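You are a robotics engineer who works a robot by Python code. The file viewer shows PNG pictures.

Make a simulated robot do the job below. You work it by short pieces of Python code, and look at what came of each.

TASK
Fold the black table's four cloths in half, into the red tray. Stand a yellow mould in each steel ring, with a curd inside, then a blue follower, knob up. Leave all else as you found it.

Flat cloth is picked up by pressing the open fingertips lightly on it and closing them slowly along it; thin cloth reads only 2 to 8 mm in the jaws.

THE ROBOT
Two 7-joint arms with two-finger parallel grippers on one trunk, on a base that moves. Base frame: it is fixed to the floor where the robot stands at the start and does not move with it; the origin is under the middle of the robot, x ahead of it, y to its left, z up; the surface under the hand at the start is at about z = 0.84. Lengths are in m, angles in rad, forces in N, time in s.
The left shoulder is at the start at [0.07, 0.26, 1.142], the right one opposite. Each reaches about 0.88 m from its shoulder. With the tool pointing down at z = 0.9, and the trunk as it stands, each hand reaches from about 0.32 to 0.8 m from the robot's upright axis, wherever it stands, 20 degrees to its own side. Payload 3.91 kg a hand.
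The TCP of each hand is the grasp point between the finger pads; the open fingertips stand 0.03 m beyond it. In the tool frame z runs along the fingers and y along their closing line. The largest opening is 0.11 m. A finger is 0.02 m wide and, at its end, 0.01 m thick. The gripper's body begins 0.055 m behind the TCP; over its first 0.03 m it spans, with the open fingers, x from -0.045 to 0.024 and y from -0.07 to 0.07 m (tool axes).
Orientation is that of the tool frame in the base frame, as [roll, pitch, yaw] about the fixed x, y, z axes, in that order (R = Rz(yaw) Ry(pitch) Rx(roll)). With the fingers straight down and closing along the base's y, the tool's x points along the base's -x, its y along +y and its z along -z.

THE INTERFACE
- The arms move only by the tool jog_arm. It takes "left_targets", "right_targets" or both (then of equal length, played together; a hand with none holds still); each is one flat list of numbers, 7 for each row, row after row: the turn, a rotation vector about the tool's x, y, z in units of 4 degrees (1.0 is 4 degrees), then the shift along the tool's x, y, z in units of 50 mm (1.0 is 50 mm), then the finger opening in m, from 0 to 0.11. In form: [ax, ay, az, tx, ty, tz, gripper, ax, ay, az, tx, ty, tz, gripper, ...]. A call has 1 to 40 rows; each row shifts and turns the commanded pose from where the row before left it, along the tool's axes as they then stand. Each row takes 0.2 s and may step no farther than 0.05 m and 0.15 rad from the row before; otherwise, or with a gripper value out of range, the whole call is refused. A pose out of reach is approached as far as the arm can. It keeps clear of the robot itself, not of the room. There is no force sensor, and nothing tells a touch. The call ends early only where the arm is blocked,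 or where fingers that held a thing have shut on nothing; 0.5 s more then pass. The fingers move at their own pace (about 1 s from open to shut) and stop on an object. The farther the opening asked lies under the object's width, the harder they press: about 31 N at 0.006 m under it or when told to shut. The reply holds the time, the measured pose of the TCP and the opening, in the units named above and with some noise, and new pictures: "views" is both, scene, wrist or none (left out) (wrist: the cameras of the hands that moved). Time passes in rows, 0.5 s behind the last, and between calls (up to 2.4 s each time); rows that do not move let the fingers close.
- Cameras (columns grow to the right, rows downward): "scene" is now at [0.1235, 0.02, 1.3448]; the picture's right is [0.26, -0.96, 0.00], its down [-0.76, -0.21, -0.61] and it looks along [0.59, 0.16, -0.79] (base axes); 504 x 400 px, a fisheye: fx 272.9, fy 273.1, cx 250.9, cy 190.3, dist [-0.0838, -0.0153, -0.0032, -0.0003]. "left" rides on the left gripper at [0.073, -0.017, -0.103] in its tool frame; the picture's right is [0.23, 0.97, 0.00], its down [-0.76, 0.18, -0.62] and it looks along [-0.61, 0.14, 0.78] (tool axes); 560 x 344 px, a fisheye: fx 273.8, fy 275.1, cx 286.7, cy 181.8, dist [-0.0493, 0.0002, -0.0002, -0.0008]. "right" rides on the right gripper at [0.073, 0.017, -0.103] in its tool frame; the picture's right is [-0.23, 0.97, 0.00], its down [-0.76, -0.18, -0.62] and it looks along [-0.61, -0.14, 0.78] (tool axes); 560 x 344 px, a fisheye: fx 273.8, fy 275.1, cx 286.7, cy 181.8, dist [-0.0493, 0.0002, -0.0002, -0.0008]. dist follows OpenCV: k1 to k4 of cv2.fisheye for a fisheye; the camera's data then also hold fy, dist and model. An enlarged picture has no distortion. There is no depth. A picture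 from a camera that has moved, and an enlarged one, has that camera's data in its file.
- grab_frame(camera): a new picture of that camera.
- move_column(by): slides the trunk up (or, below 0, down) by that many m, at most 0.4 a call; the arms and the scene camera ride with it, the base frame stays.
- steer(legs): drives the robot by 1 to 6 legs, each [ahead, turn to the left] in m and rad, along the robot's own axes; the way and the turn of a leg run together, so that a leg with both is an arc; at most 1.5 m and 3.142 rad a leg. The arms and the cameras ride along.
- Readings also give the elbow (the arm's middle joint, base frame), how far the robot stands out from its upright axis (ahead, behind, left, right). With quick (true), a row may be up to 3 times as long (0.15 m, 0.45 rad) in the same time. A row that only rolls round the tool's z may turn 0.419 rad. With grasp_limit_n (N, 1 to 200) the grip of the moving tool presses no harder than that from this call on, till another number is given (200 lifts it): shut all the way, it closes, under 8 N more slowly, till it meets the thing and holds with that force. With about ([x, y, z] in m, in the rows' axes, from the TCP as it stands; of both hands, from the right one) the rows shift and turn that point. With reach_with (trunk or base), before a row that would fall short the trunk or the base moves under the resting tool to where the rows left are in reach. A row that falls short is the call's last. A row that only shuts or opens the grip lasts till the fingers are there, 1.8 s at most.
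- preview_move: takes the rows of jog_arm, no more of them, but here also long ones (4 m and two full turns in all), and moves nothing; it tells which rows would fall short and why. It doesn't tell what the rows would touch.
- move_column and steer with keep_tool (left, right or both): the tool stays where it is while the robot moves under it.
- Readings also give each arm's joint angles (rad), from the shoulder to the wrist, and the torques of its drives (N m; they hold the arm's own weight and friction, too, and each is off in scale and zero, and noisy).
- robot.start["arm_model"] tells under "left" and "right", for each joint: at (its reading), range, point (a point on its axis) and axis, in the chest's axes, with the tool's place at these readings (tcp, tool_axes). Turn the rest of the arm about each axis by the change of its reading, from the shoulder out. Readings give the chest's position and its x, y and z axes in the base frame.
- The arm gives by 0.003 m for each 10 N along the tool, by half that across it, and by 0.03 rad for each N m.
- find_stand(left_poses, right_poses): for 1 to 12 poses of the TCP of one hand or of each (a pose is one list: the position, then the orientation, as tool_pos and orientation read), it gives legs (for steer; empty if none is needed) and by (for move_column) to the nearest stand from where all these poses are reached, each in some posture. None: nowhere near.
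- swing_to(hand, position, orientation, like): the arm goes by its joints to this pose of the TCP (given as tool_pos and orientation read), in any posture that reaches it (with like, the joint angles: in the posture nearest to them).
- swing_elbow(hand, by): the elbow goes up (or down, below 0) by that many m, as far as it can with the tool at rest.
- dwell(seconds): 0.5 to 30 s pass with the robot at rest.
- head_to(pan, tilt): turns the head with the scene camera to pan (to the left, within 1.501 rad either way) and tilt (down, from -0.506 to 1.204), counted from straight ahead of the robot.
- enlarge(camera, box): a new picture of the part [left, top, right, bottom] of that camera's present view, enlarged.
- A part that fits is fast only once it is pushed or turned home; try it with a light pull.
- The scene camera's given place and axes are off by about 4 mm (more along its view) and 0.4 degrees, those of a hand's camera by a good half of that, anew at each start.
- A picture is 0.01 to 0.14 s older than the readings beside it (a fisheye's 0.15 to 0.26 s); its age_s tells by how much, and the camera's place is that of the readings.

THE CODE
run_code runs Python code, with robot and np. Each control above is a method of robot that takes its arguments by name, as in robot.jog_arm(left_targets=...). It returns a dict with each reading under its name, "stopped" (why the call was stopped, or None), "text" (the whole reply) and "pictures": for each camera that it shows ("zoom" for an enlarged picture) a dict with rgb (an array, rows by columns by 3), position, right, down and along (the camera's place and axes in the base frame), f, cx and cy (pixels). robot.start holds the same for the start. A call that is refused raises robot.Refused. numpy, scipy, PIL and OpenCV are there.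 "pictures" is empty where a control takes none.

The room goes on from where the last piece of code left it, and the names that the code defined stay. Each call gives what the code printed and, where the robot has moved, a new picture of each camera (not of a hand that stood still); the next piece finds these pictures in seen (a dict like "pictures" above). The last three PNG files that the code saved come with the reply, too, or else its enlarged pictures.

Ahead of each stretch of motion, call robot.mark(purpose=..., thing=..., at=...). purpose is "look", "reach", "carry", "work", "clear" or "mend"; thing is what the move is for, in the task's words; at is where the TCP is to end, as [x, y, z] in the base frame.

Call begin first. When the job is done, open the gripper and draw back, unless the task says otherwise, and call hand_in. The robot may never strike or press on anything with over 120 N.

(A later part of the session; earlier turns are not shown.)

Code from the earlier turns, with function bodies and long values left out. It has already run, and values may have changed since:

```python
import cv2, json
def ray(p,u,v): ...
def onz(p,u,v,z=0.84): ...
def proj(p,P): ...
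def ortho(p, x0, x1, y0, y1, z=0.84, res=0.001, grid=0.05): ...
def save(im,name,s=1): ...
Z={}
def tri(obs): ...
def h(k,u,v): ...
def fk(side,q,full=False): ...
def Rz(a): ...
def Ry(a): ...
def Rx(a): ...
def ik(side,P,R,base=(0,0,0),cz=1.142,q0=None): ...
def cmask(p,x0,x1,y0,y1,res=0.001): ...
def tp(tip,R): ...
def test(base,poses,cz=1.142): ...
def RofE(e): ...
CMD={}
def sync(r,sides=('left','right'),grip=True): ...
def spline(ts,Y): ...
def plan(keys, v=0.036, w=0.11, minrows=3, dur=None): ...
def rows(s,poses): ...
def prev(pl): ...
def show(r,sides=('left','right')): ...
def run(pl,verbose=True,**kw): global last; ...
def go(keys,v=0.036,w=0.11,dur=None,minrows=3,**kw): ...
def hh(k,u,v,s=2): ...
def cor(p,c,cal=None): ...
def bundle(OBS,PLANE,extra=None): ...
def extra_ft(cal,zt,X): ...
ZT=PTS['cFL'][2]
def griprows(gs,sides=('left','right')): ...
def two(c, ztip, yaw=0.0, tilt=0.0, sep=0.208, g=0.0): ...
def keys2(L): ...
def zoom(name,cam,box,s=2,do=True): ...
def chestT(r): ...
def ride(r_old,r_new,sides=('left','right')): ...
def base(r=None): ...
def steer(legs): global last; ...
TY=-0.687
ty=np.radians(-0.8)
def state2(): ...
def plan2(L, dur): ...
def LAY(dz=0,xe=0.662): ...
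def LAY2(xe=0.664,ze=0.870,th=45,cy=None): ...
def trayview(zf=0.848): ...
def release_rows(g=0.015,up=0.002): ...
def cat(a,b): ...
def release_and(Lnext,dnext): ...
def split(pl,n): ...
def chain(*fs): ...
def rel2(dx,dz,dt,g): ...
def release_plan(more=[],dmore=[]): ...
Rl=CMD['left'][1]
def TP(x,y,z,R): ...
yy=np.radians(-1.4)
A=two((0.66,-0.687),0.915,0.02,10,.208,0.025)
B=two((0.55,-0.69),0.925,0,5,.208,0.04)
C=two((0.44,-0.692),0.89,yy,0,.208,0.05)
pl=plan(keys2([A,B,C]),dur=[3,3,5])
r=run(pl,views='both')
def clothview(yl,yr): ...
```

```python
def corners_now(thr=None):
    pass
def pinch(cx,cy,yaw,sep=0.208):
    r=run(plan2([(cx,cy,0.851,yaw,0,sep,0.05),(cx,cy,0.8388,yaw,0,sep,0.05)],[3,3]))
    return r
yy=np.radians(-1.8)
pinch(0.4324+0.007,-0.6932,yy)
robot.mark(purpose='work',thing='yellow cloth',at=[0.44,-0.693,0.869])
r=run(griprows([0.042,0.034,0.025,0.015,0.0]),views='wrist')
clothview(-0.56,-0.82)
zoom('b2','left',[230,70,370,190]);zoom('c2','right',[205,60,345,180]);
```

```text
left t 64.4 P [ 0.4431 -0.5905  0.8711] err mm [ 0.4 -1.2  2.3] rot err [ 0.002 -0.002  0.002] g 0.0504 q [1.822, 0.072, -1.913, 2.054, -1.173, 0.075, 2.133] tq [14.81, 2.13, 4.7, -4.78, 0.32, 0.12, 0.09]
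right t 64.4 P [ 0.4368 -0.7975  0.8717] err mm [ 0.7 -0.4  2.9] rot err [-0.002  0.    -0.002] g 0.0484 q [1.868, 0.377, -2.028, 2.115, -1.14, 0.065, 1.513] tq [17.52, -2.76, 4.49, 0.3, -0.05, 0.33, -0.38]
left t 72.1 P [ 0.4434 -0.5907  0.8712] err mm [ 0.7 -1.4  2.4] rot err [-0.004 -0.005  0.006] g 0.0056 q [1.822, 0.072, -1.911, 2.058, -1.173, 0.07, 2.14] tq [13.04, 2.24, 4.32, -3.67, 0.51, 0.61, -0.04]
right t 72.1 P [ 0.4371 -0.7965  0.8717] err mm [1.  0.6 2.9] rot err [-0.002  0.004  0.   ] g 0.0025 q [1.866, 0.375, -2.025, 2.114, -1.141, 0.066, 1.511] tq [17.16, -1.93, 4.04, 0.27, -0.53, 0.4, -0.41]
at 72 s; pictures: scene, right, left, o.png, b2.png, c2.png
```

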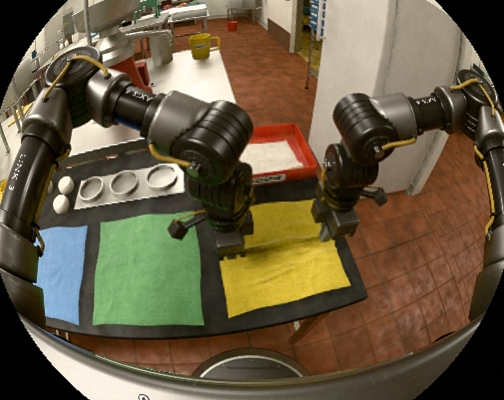

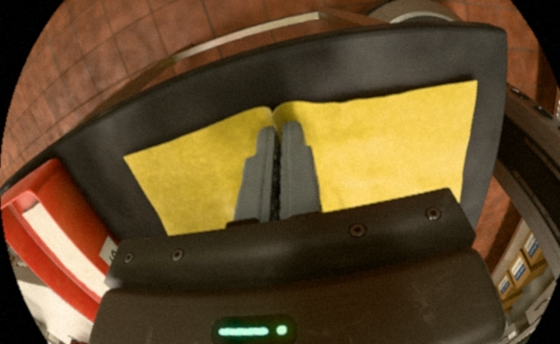

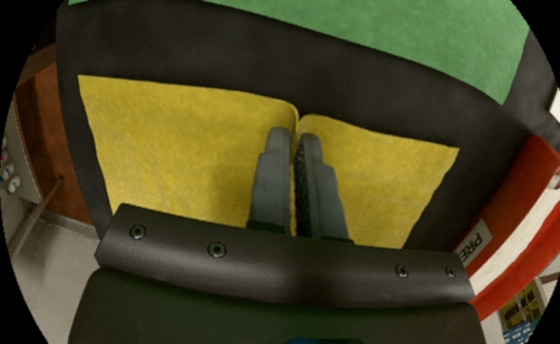

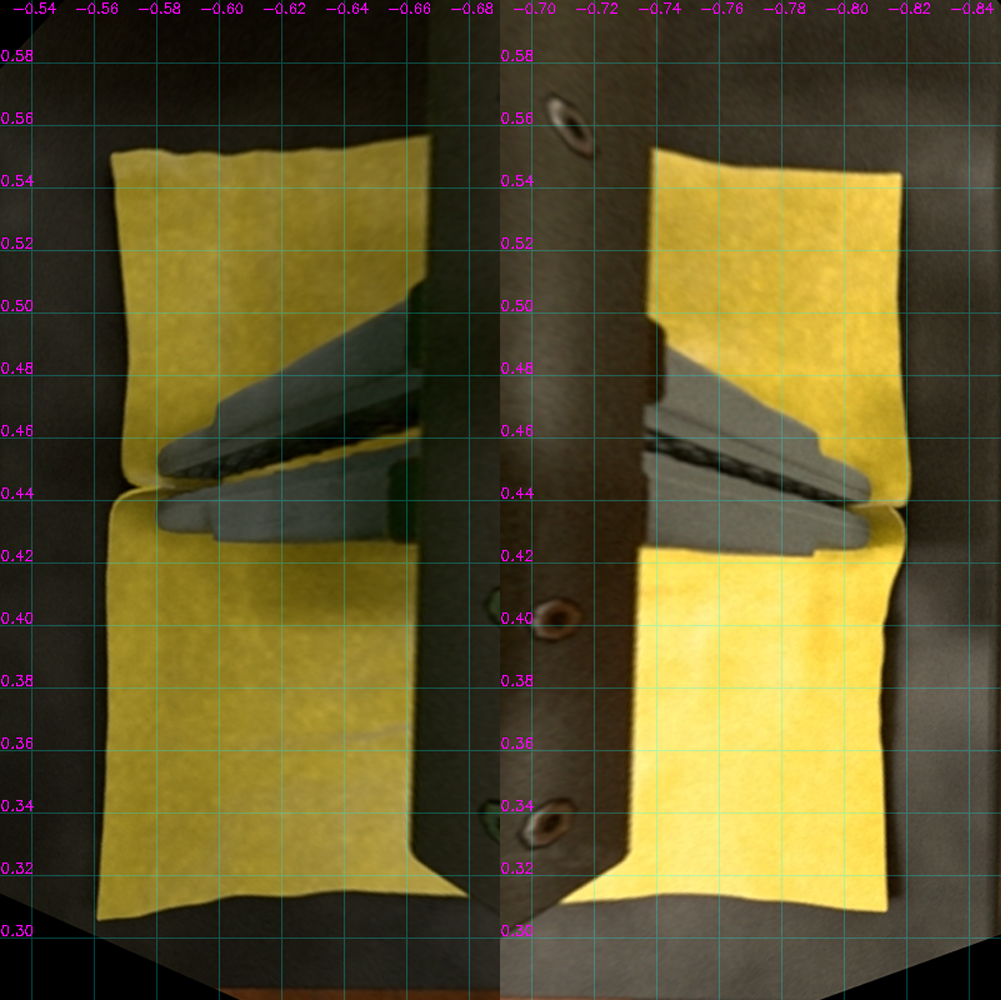

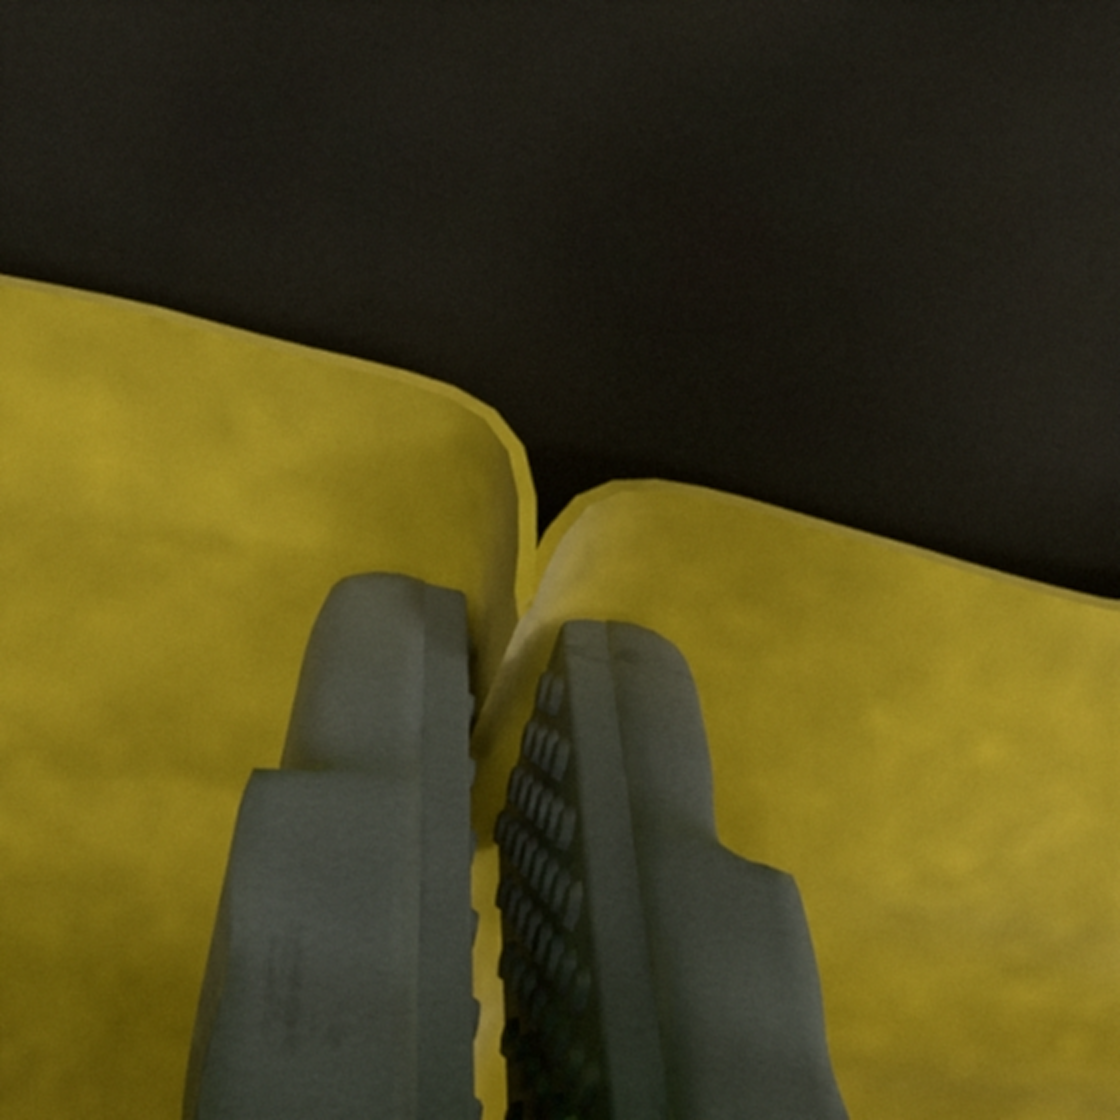

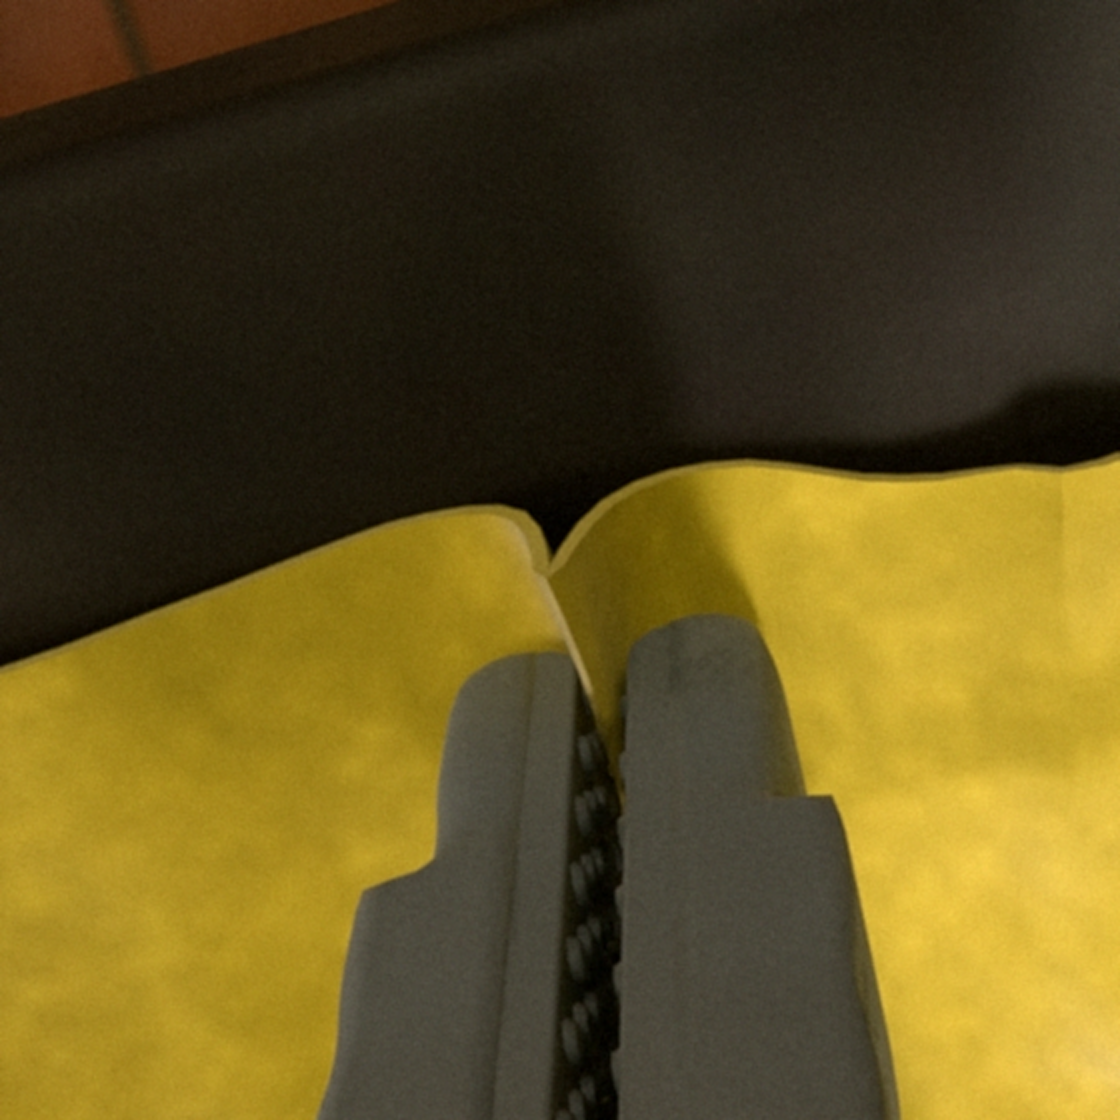

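```python
robot.mark(purpose='work',thing='yellow cloth',at=[0.653,TY,0.89])
st=state2()
def LAY3(xe,ze,th,cy,t0=33):
    return [(0.835,cy,1.03,ty,t0,.208,0),(0.828,cy,0.975,ty,t0,.208,0),(0.776,cy,0.934,ty,t0+(th-t0)*.25,.208,0),(0.732,cy,0.912,ty,t0+(th-t0)*.5,.208,0),(0.697,cy,max(0.894,ze+0.025),ty,t0+(th-t0)*.75,.208,0),(xe+0.012,cy,ze+0.012,ty,th+1,.208,0),(xe,cy,ze,ty,th,.208,0)],[3.5,3,2.5,2.5,2.5,2.5]
L,d=LAY3(0.662,0.861,18,TY-0.002)
pl=plan2([(st[0],st[1],0.90,st[3],0,.208,0),(0.46,st[1],0.995,st[3],3,.208,0),(0.62,TY-0.003,1.045,ty,16,.208,0)]+L,[3,3,4.5,7]+d)
print(len(pl['left']),prev(pl))
r=run(pl,views='both')
trayview(0.854)
save(Z['b']['rgb'],'b.png',2);save(Z['c']['rgb'],'c.png',2)
```

```text
34 every row is in reach
left t 79.4 P [ 0.6545 -0.5856  0.8901] err mm [ 0.3 -0.7  0.6] rot err [ 0.002 -0.005  0.003] g 0.0022 q [1.841, 0.117, -2.04, 1.541, -1.155, -0.038, 1.616] tq [20.58, 2.46, 6.06, -6.31, 0.06, -0.15, 0.03]
right t 79.4 P [ 0.6516 -0.7923  0.8902] err mm [0.3 0.6 0.7] rot err [-0.002  0.006  0.004] g 0.0022 q [1.826, 0.194, -2.068, 1.426, -1.007, 0.042, 1.063] tq [24.01, -1.69, 5.74, -2.39, 0.14, -0.21, -0.41]
at 80 s; pictures: scene, right, left, o.png, b.png, c.png
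```

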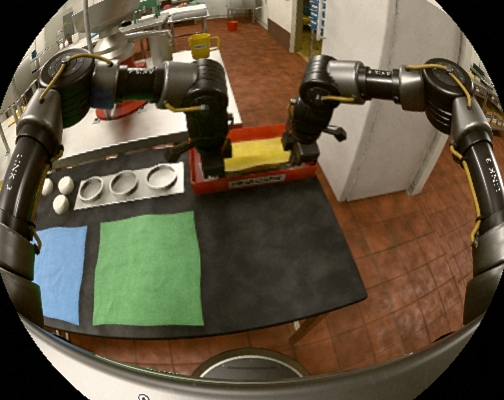

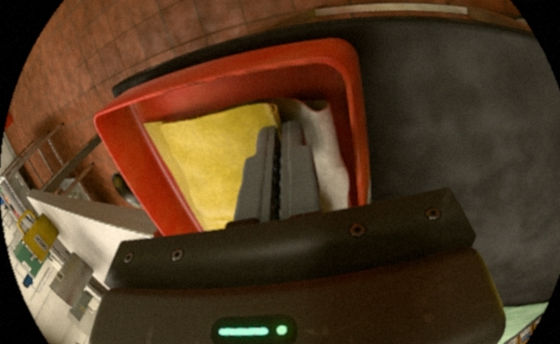

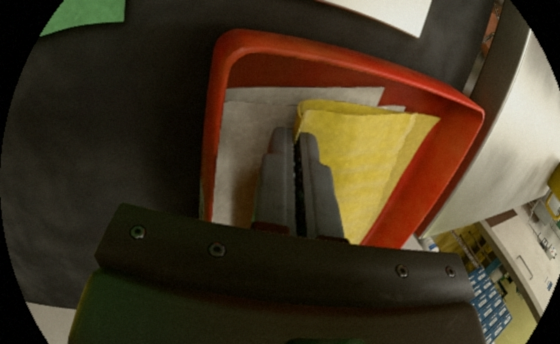

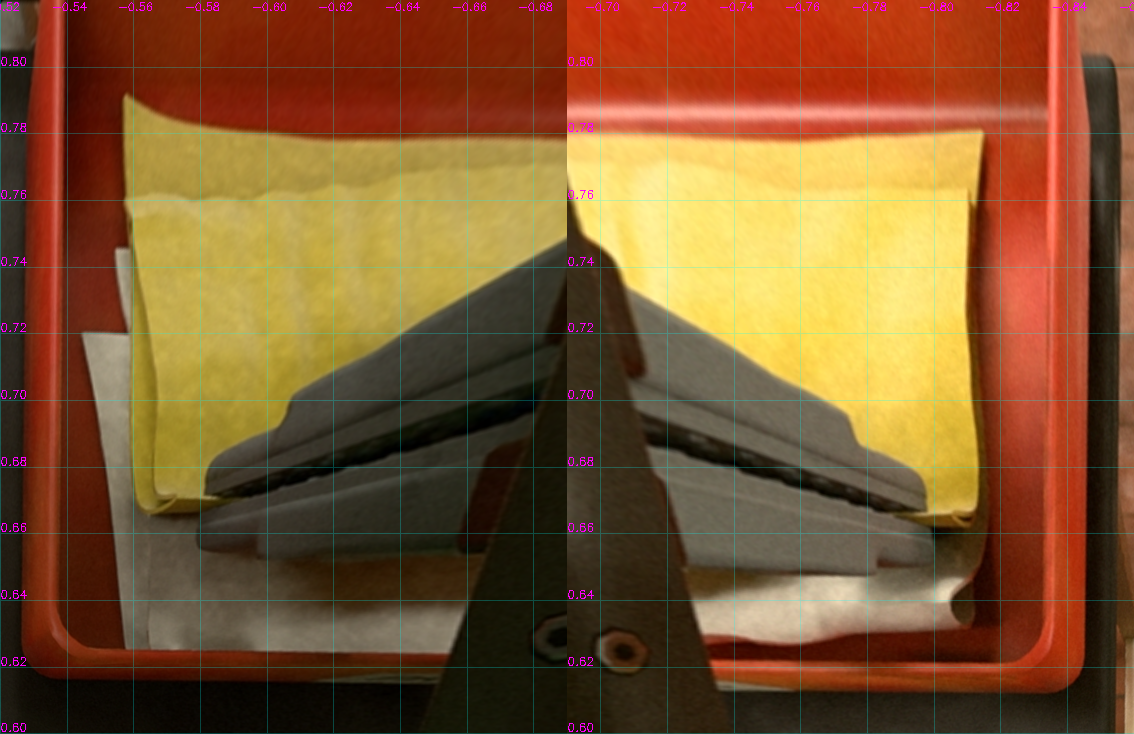

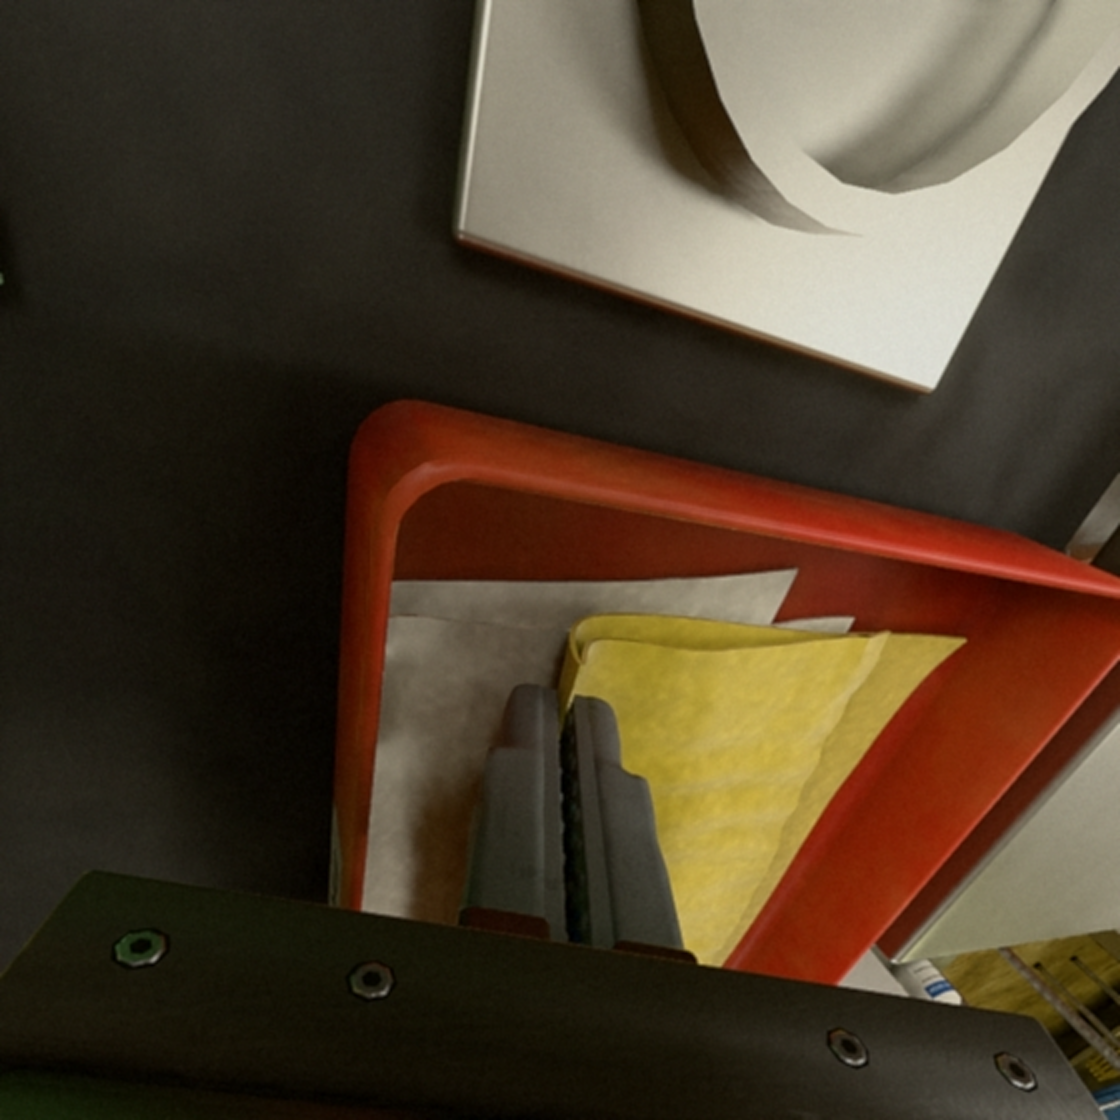

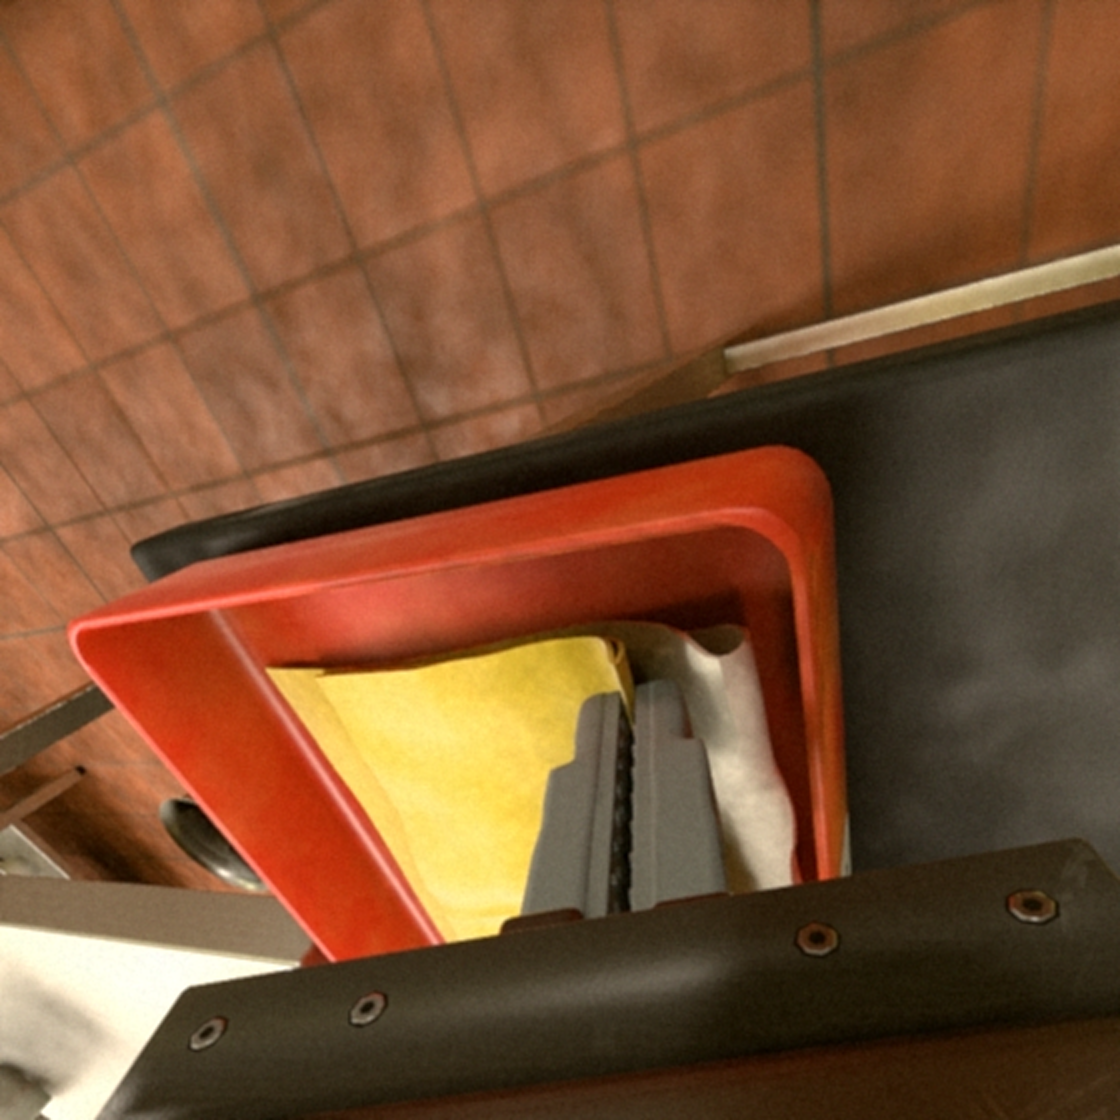

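```python
pg=(0.4385,-0.399,0.89,np.radians(-1.7),0,.208,0.042)
pl=chain(release_plan,lambda:plan2([(0.50,-0.55,0.935,-0.02,2,.208,0.042),pg],[5,6]))
print(len(pl['left']),prev(pl))
print(test(base(),[(0.44,-0.295,0.435,-0.503,0.84,0),(0.44,-0.295,0.435,-0.503,1.0,0)]))
print(prev(chain(release_plan,lambda:plan2([(0.50,-0.55,0.935,-0.02,2,.208,0.042),(0.4385,-0.399,0.84,np.radians(-1.7),0,.208,0.042),(0.45,-0.41,1.0,np.radians(-1.7),0,.208,0.042)],[5,6,6]))))
```

```text
18 left hand would fall short: row 17 (row 17: joint 3, 4 at its end (1 is at the shoulder); short by 0.023 m and 0.0 rad; the last pose is in reach with the trunk moved by 0.05 m; with reach_with the robot looks for a place from which the rows are in reach)
[(np.float64(0.004), np.float64(2.48), np.float64(0.0), np.float64(1.6)), (np.float64(0.006), np.float64(2.48), np.float64(0.0), np.float64(1.58))]
left hand would fall short: row 20, 21 (row 20: joint 3, 4 at its end (1 is at the shoulder); short by 0.02 m and 0.0 rad; another posture of the arm reaches the last pose; with reach_with the robot looks for a place from which the rows are in reach)
at 80 s; pictures: scene
```

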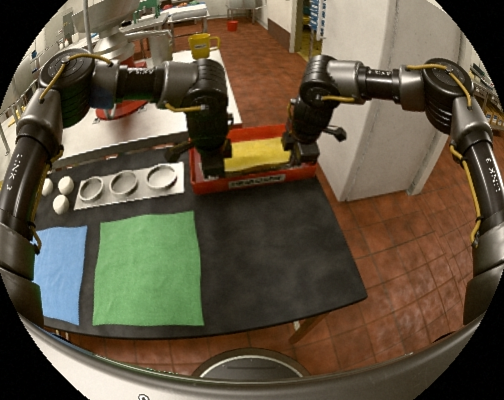

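```python
def prerot(p,dth):
    b=base(); c=Rz(-dth)[:2,:2]@(np.array(p[:2])-b[:2])+b[:2]
    return (c[0],c[1],p[2],p[3]-dth,*p[4:])
robot.mark(purpose='clear',thing='yellow cloth',at=[0.6,TY,0.96])
DT=0.42
pg=(0.4385,-0.399,0.895,np.radians(-1.7),0,.208,0.042)
pl=release_plan([prerot(pg,DT)],[7])
print(len(pl['left']),prev(pl))
r=run(pl,views='both')
zoom('a','scene',[170,100,340,220]);zoom('b','left',[380,60,560,300]);zoom('c','right',[0,40,200,280]);
```

```text
14 every row is in reach
left t 83.3 P [ 0.5106 -0.4801  0.9246] err mm [-0.7 -0.1 -0.4] rot err [-0.003 -0.006 -0.001] g 0.0412 q [1.963, 0.419, -1.948, 2.131, -1.204, 0.187, 1.438] tq [17.44, 1.38, 6.48, -5.49, 0.15, 0.18, 0.07]
right t 83.3 P [ 0.421  -0.6672  0.9256] err mm [0.1 0.1 0.6] rot err [-0.006  0.004  0.004] g 0.042 q [1.951, 0.068, -1.847, 2.086, -1.173, 0.218, 2.244] tq [17.98, 0.81, 5.7, -1.59, -0.12, 0.19, -0.46]
at 83 s; pictures: scene, right, left, a.png, b.png, c.png
```

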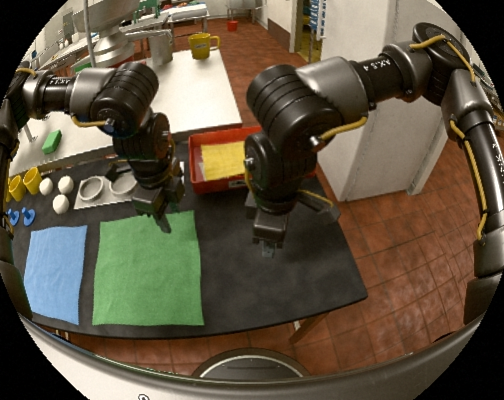

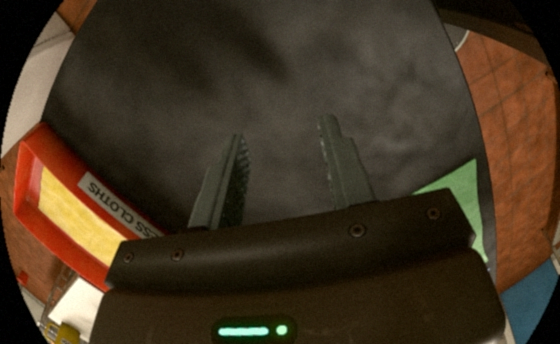

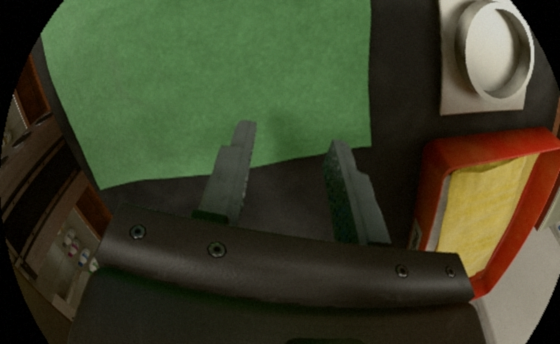

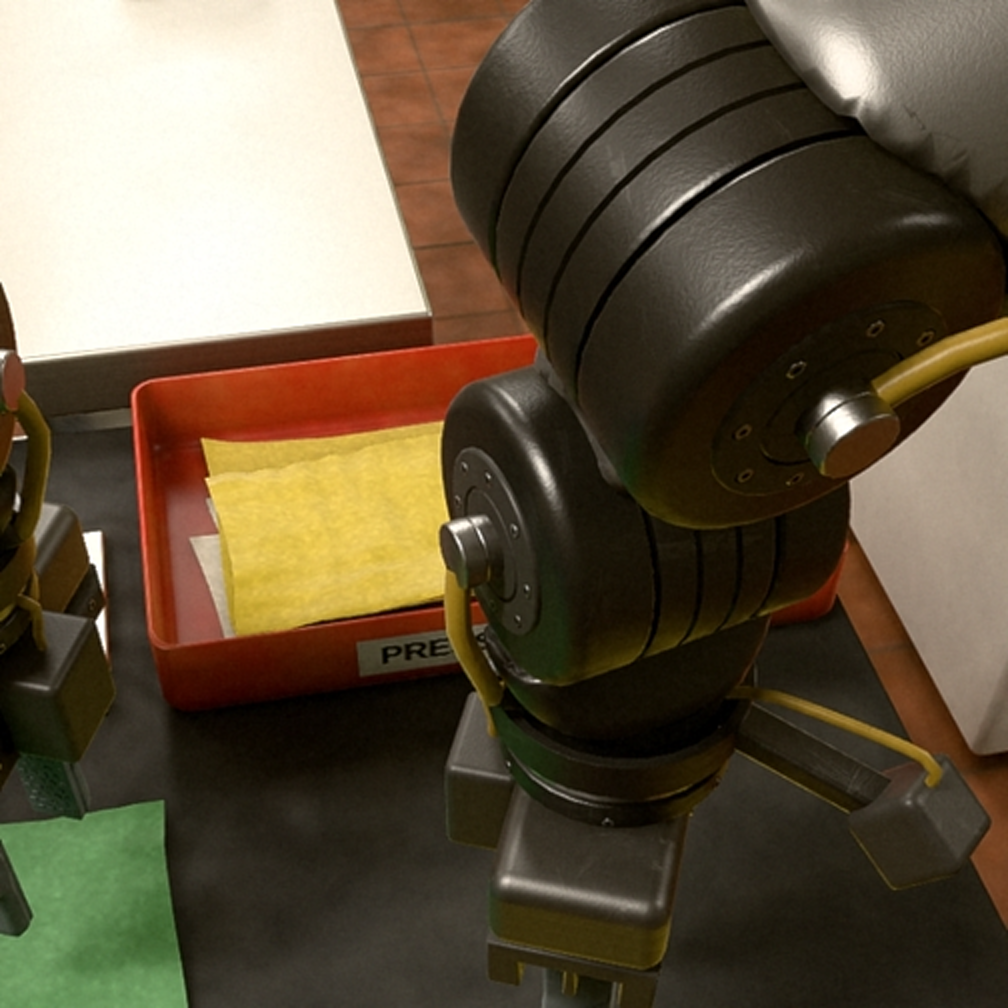

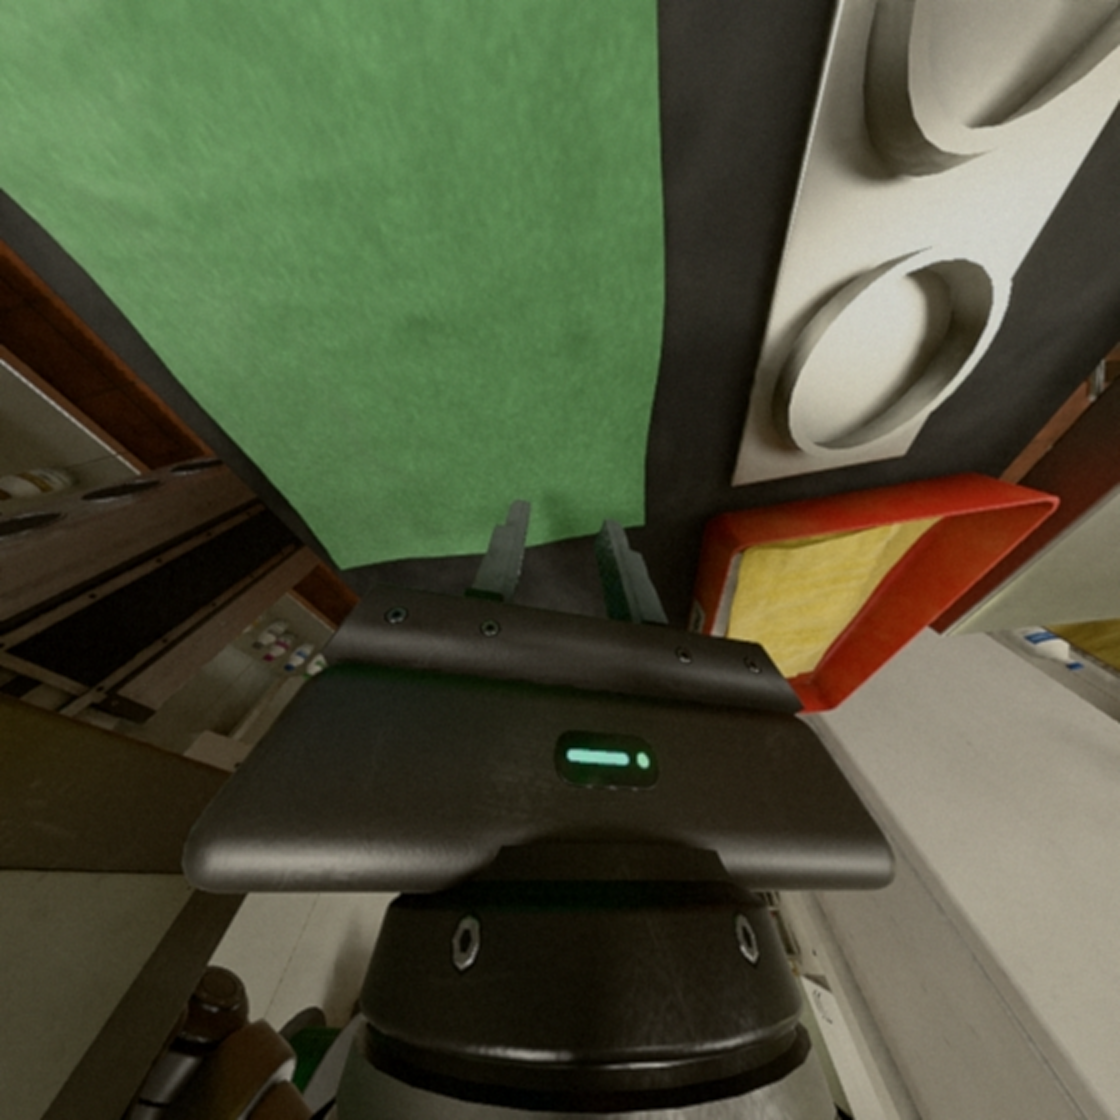

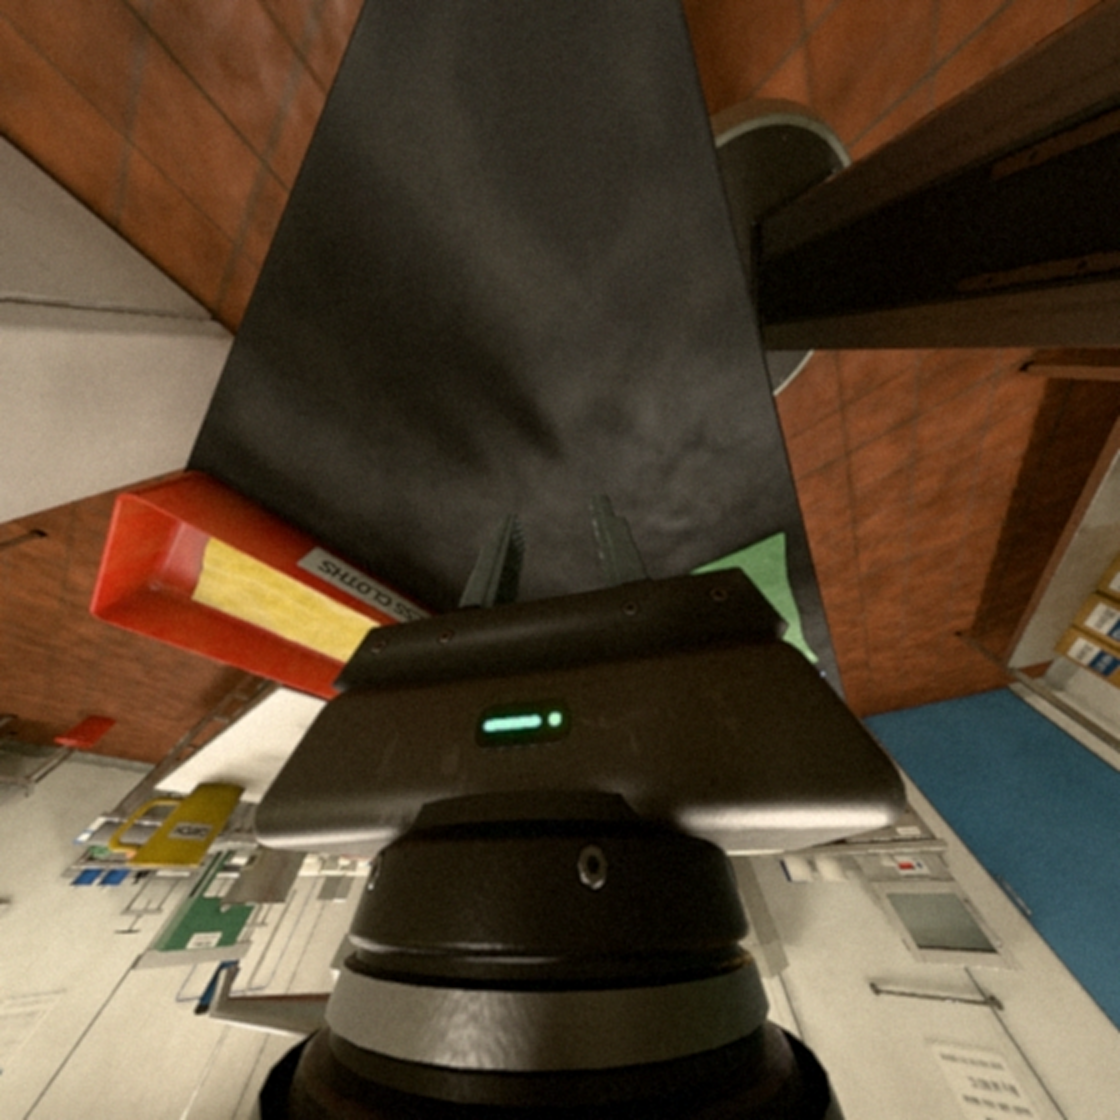

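```python
robot.mark(purpose='reach',thing='green cloth',at=[0.4385,-0.399,0.869])
r=steer([[0,DT]]); show(r); print(np.round(state2(),4))
clothview(-0.265,-0.53)
def edges(side_key,cam,y,chan):
    im=ortho(cor(Z[side_key],cam),0.28,0.60,y-0.001,y+0.001,z=ZT,res=0.0002,grid=0).astype(float).mean(1).sum(1)
    g=np.gradient(cv2.GaussianBlur(im[:,None],(1,0),sigmaX=0.1,sigmaY=3)[:,0])
    far=0.60-0.0002*np.argmax(g[:300]); near=0.60-0.0002*(1300+np.argmin(g[1300:]))
    return far,near
def midline(yl,yr):
    # yl, yr: y of the grips at the middle line
    a=edges('b','left',yl-0.004,0)[0]; b=edges('b','left',yl+0.004,0)[1]
    c=edges('c','right',yr-0.004,0)[0]; d=edges('c','right',yr+0.004,0)[1]
    print('left',a,b,(a+b)/2,'right',c,d,(c+d)/2); return (a+b)/2,(c+d)/2
ml=midline(-0.295,-0.503)
```

```text
base [ 0.0424 -0.5501  0.2211]
left t 85.3 P [ 0.4395 -0.2917  0.9242] err mm [ 0.5 -0.7 -0.8] rot err [-0.    -0.006  0.002] g 0.0412 q [1.962, 0.417, -1.948, 2.126, -1.204, 0.187, 1.436] tq [16.8, 1.85, 5.9, -5.36, 0.14, 0.15, 0.03]
right t 85.3 P [ 0.4348 -0.4988  0.926 ] err mm [0.  0.1 1. ] rot err [-0.007  0.004  0.004] g 0.042 q [1.951, 0.068, -1.847, 2.084, -1.173, 0.218, 2.243] tq [18.32, 0.44, 5.73, -1.5, -0.23, 0.13, -0.41]
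[ 0.4369 -0.395   0.895  -0.0204  0.      0.208   0.042 ]
left 0.573 0.30539999999999995 0.4391999999999999 right 0.5698 0.29639999999999994 0.43309999999999993
at 85 s; pictures: scene, right, left, o.png
```

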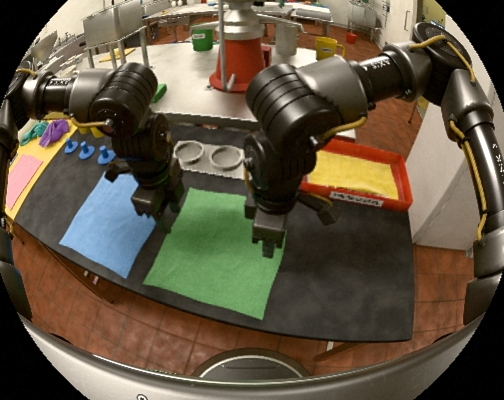

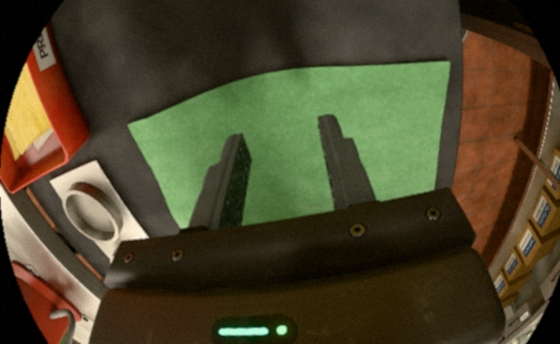

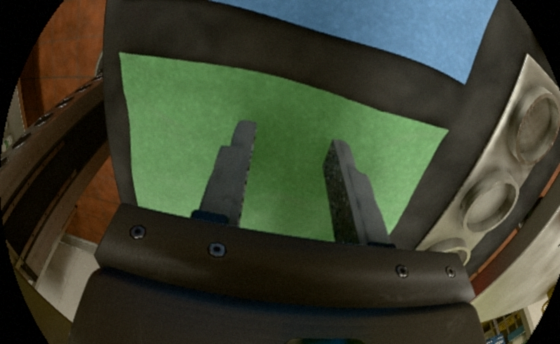

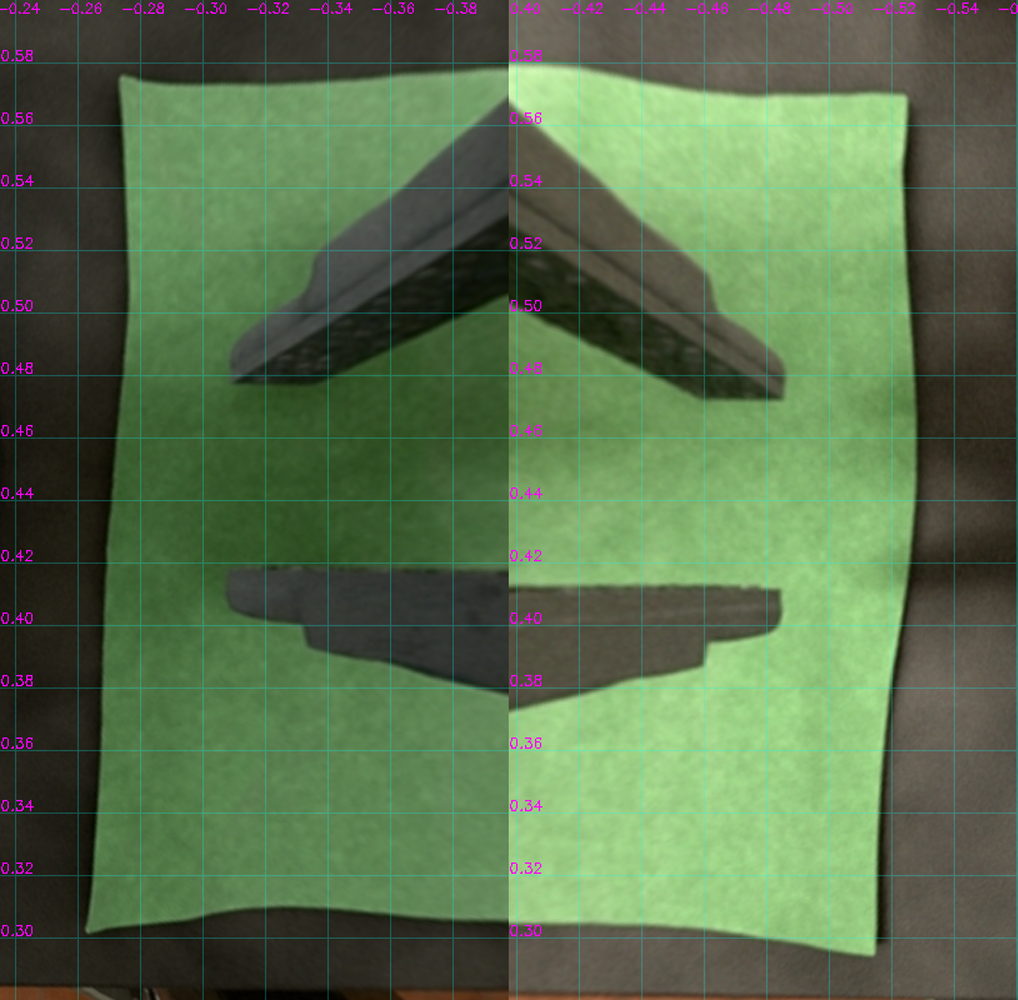

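```python
def pinch(cx,cy,yaw,g0=0.042,sep=0.208):
    run(plan2([(cx,cy,0.851,yaw,0,sep,g0),(cx,cy,0.8390,yaw,0,sep,g0)],[3,3]))
def closeslow(g0=0.042):
    st=state2(); gs=np.arange(g0-0.004,0.011,-0.004)
    Q=[two(st[:2],st[2]+0.00012*(i+1),st[3],0,st[5],float(g)) for i,g in enumerate(gs)]
    Q.append({s:(Q[-1][s][0],Q[-1][s][1],0.0) for s in CMD})
    return run(keys2(Q),views='wrist')
pinch(0.4368,-0.3995,np.radians(-1.7))
robot.mark(purpose='work',thing='green cloth',at=[0.437,-0.40,0.869])
r=closeslow()
clothview(-0.265,-0.53)
zoom('b2','left',[230,70,370,190]);zoom('c2','right',[205,60,345,180]);
```

```text
left t 86.9 P [ 0.4411 -0.2969  0.8711] err mm [ 1.2 -1.4  2.1] rot err [ 0.002 -0.004  0.002] g 0.0412 q [1.841, 0.387, -1.988, 2.086, -1.18, 0.065, 1.408] tq [13.48, 0.75, 4.54, -4.57, 0.38, -0.13, 0.11]
right t 86.9 P [ 0.4335 -0.5042  0.8717] err mm [-0.2 -0.7  2.7] rot err [-0.007  0.002  0.005] g 0.0417 q [1.834, 0.052, -1.916, 2.073, -1.161, 0.084, 2.236] tq [17.83, -1.18, 5.19, -0.02, -0.09, 0.24, -0.37]
left t 90.7 P [ 0.44   -0.2971  0.871 ] err mm [ 0.1 -1.6  1.2] rot err [ 0.002 -0.004 -0.002] g 0.0 q [1.84, 0.389, -1.986, 2.089, -1.182, 0.065, 1.408] tq [15.91, 1.73, 5.34, -4.87, 0.19, -0.51, 0.12]
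right t 90.7 P [ 0.4331 -0.504   0.8718] err mm [-0.6 -0.5  2. ] rot err [-0.005  0.001  0.007] g 0.0022 q [1.834, 0.052, -1.915, 2.073, -1.162, 0.082, 2.236] tq [17.72, -0.6, 4.95, 0.15, -0.66, 0.17, -0.39]
at 91 s; pictures: scene, right, left, o.png, b2.png, c2.png
```

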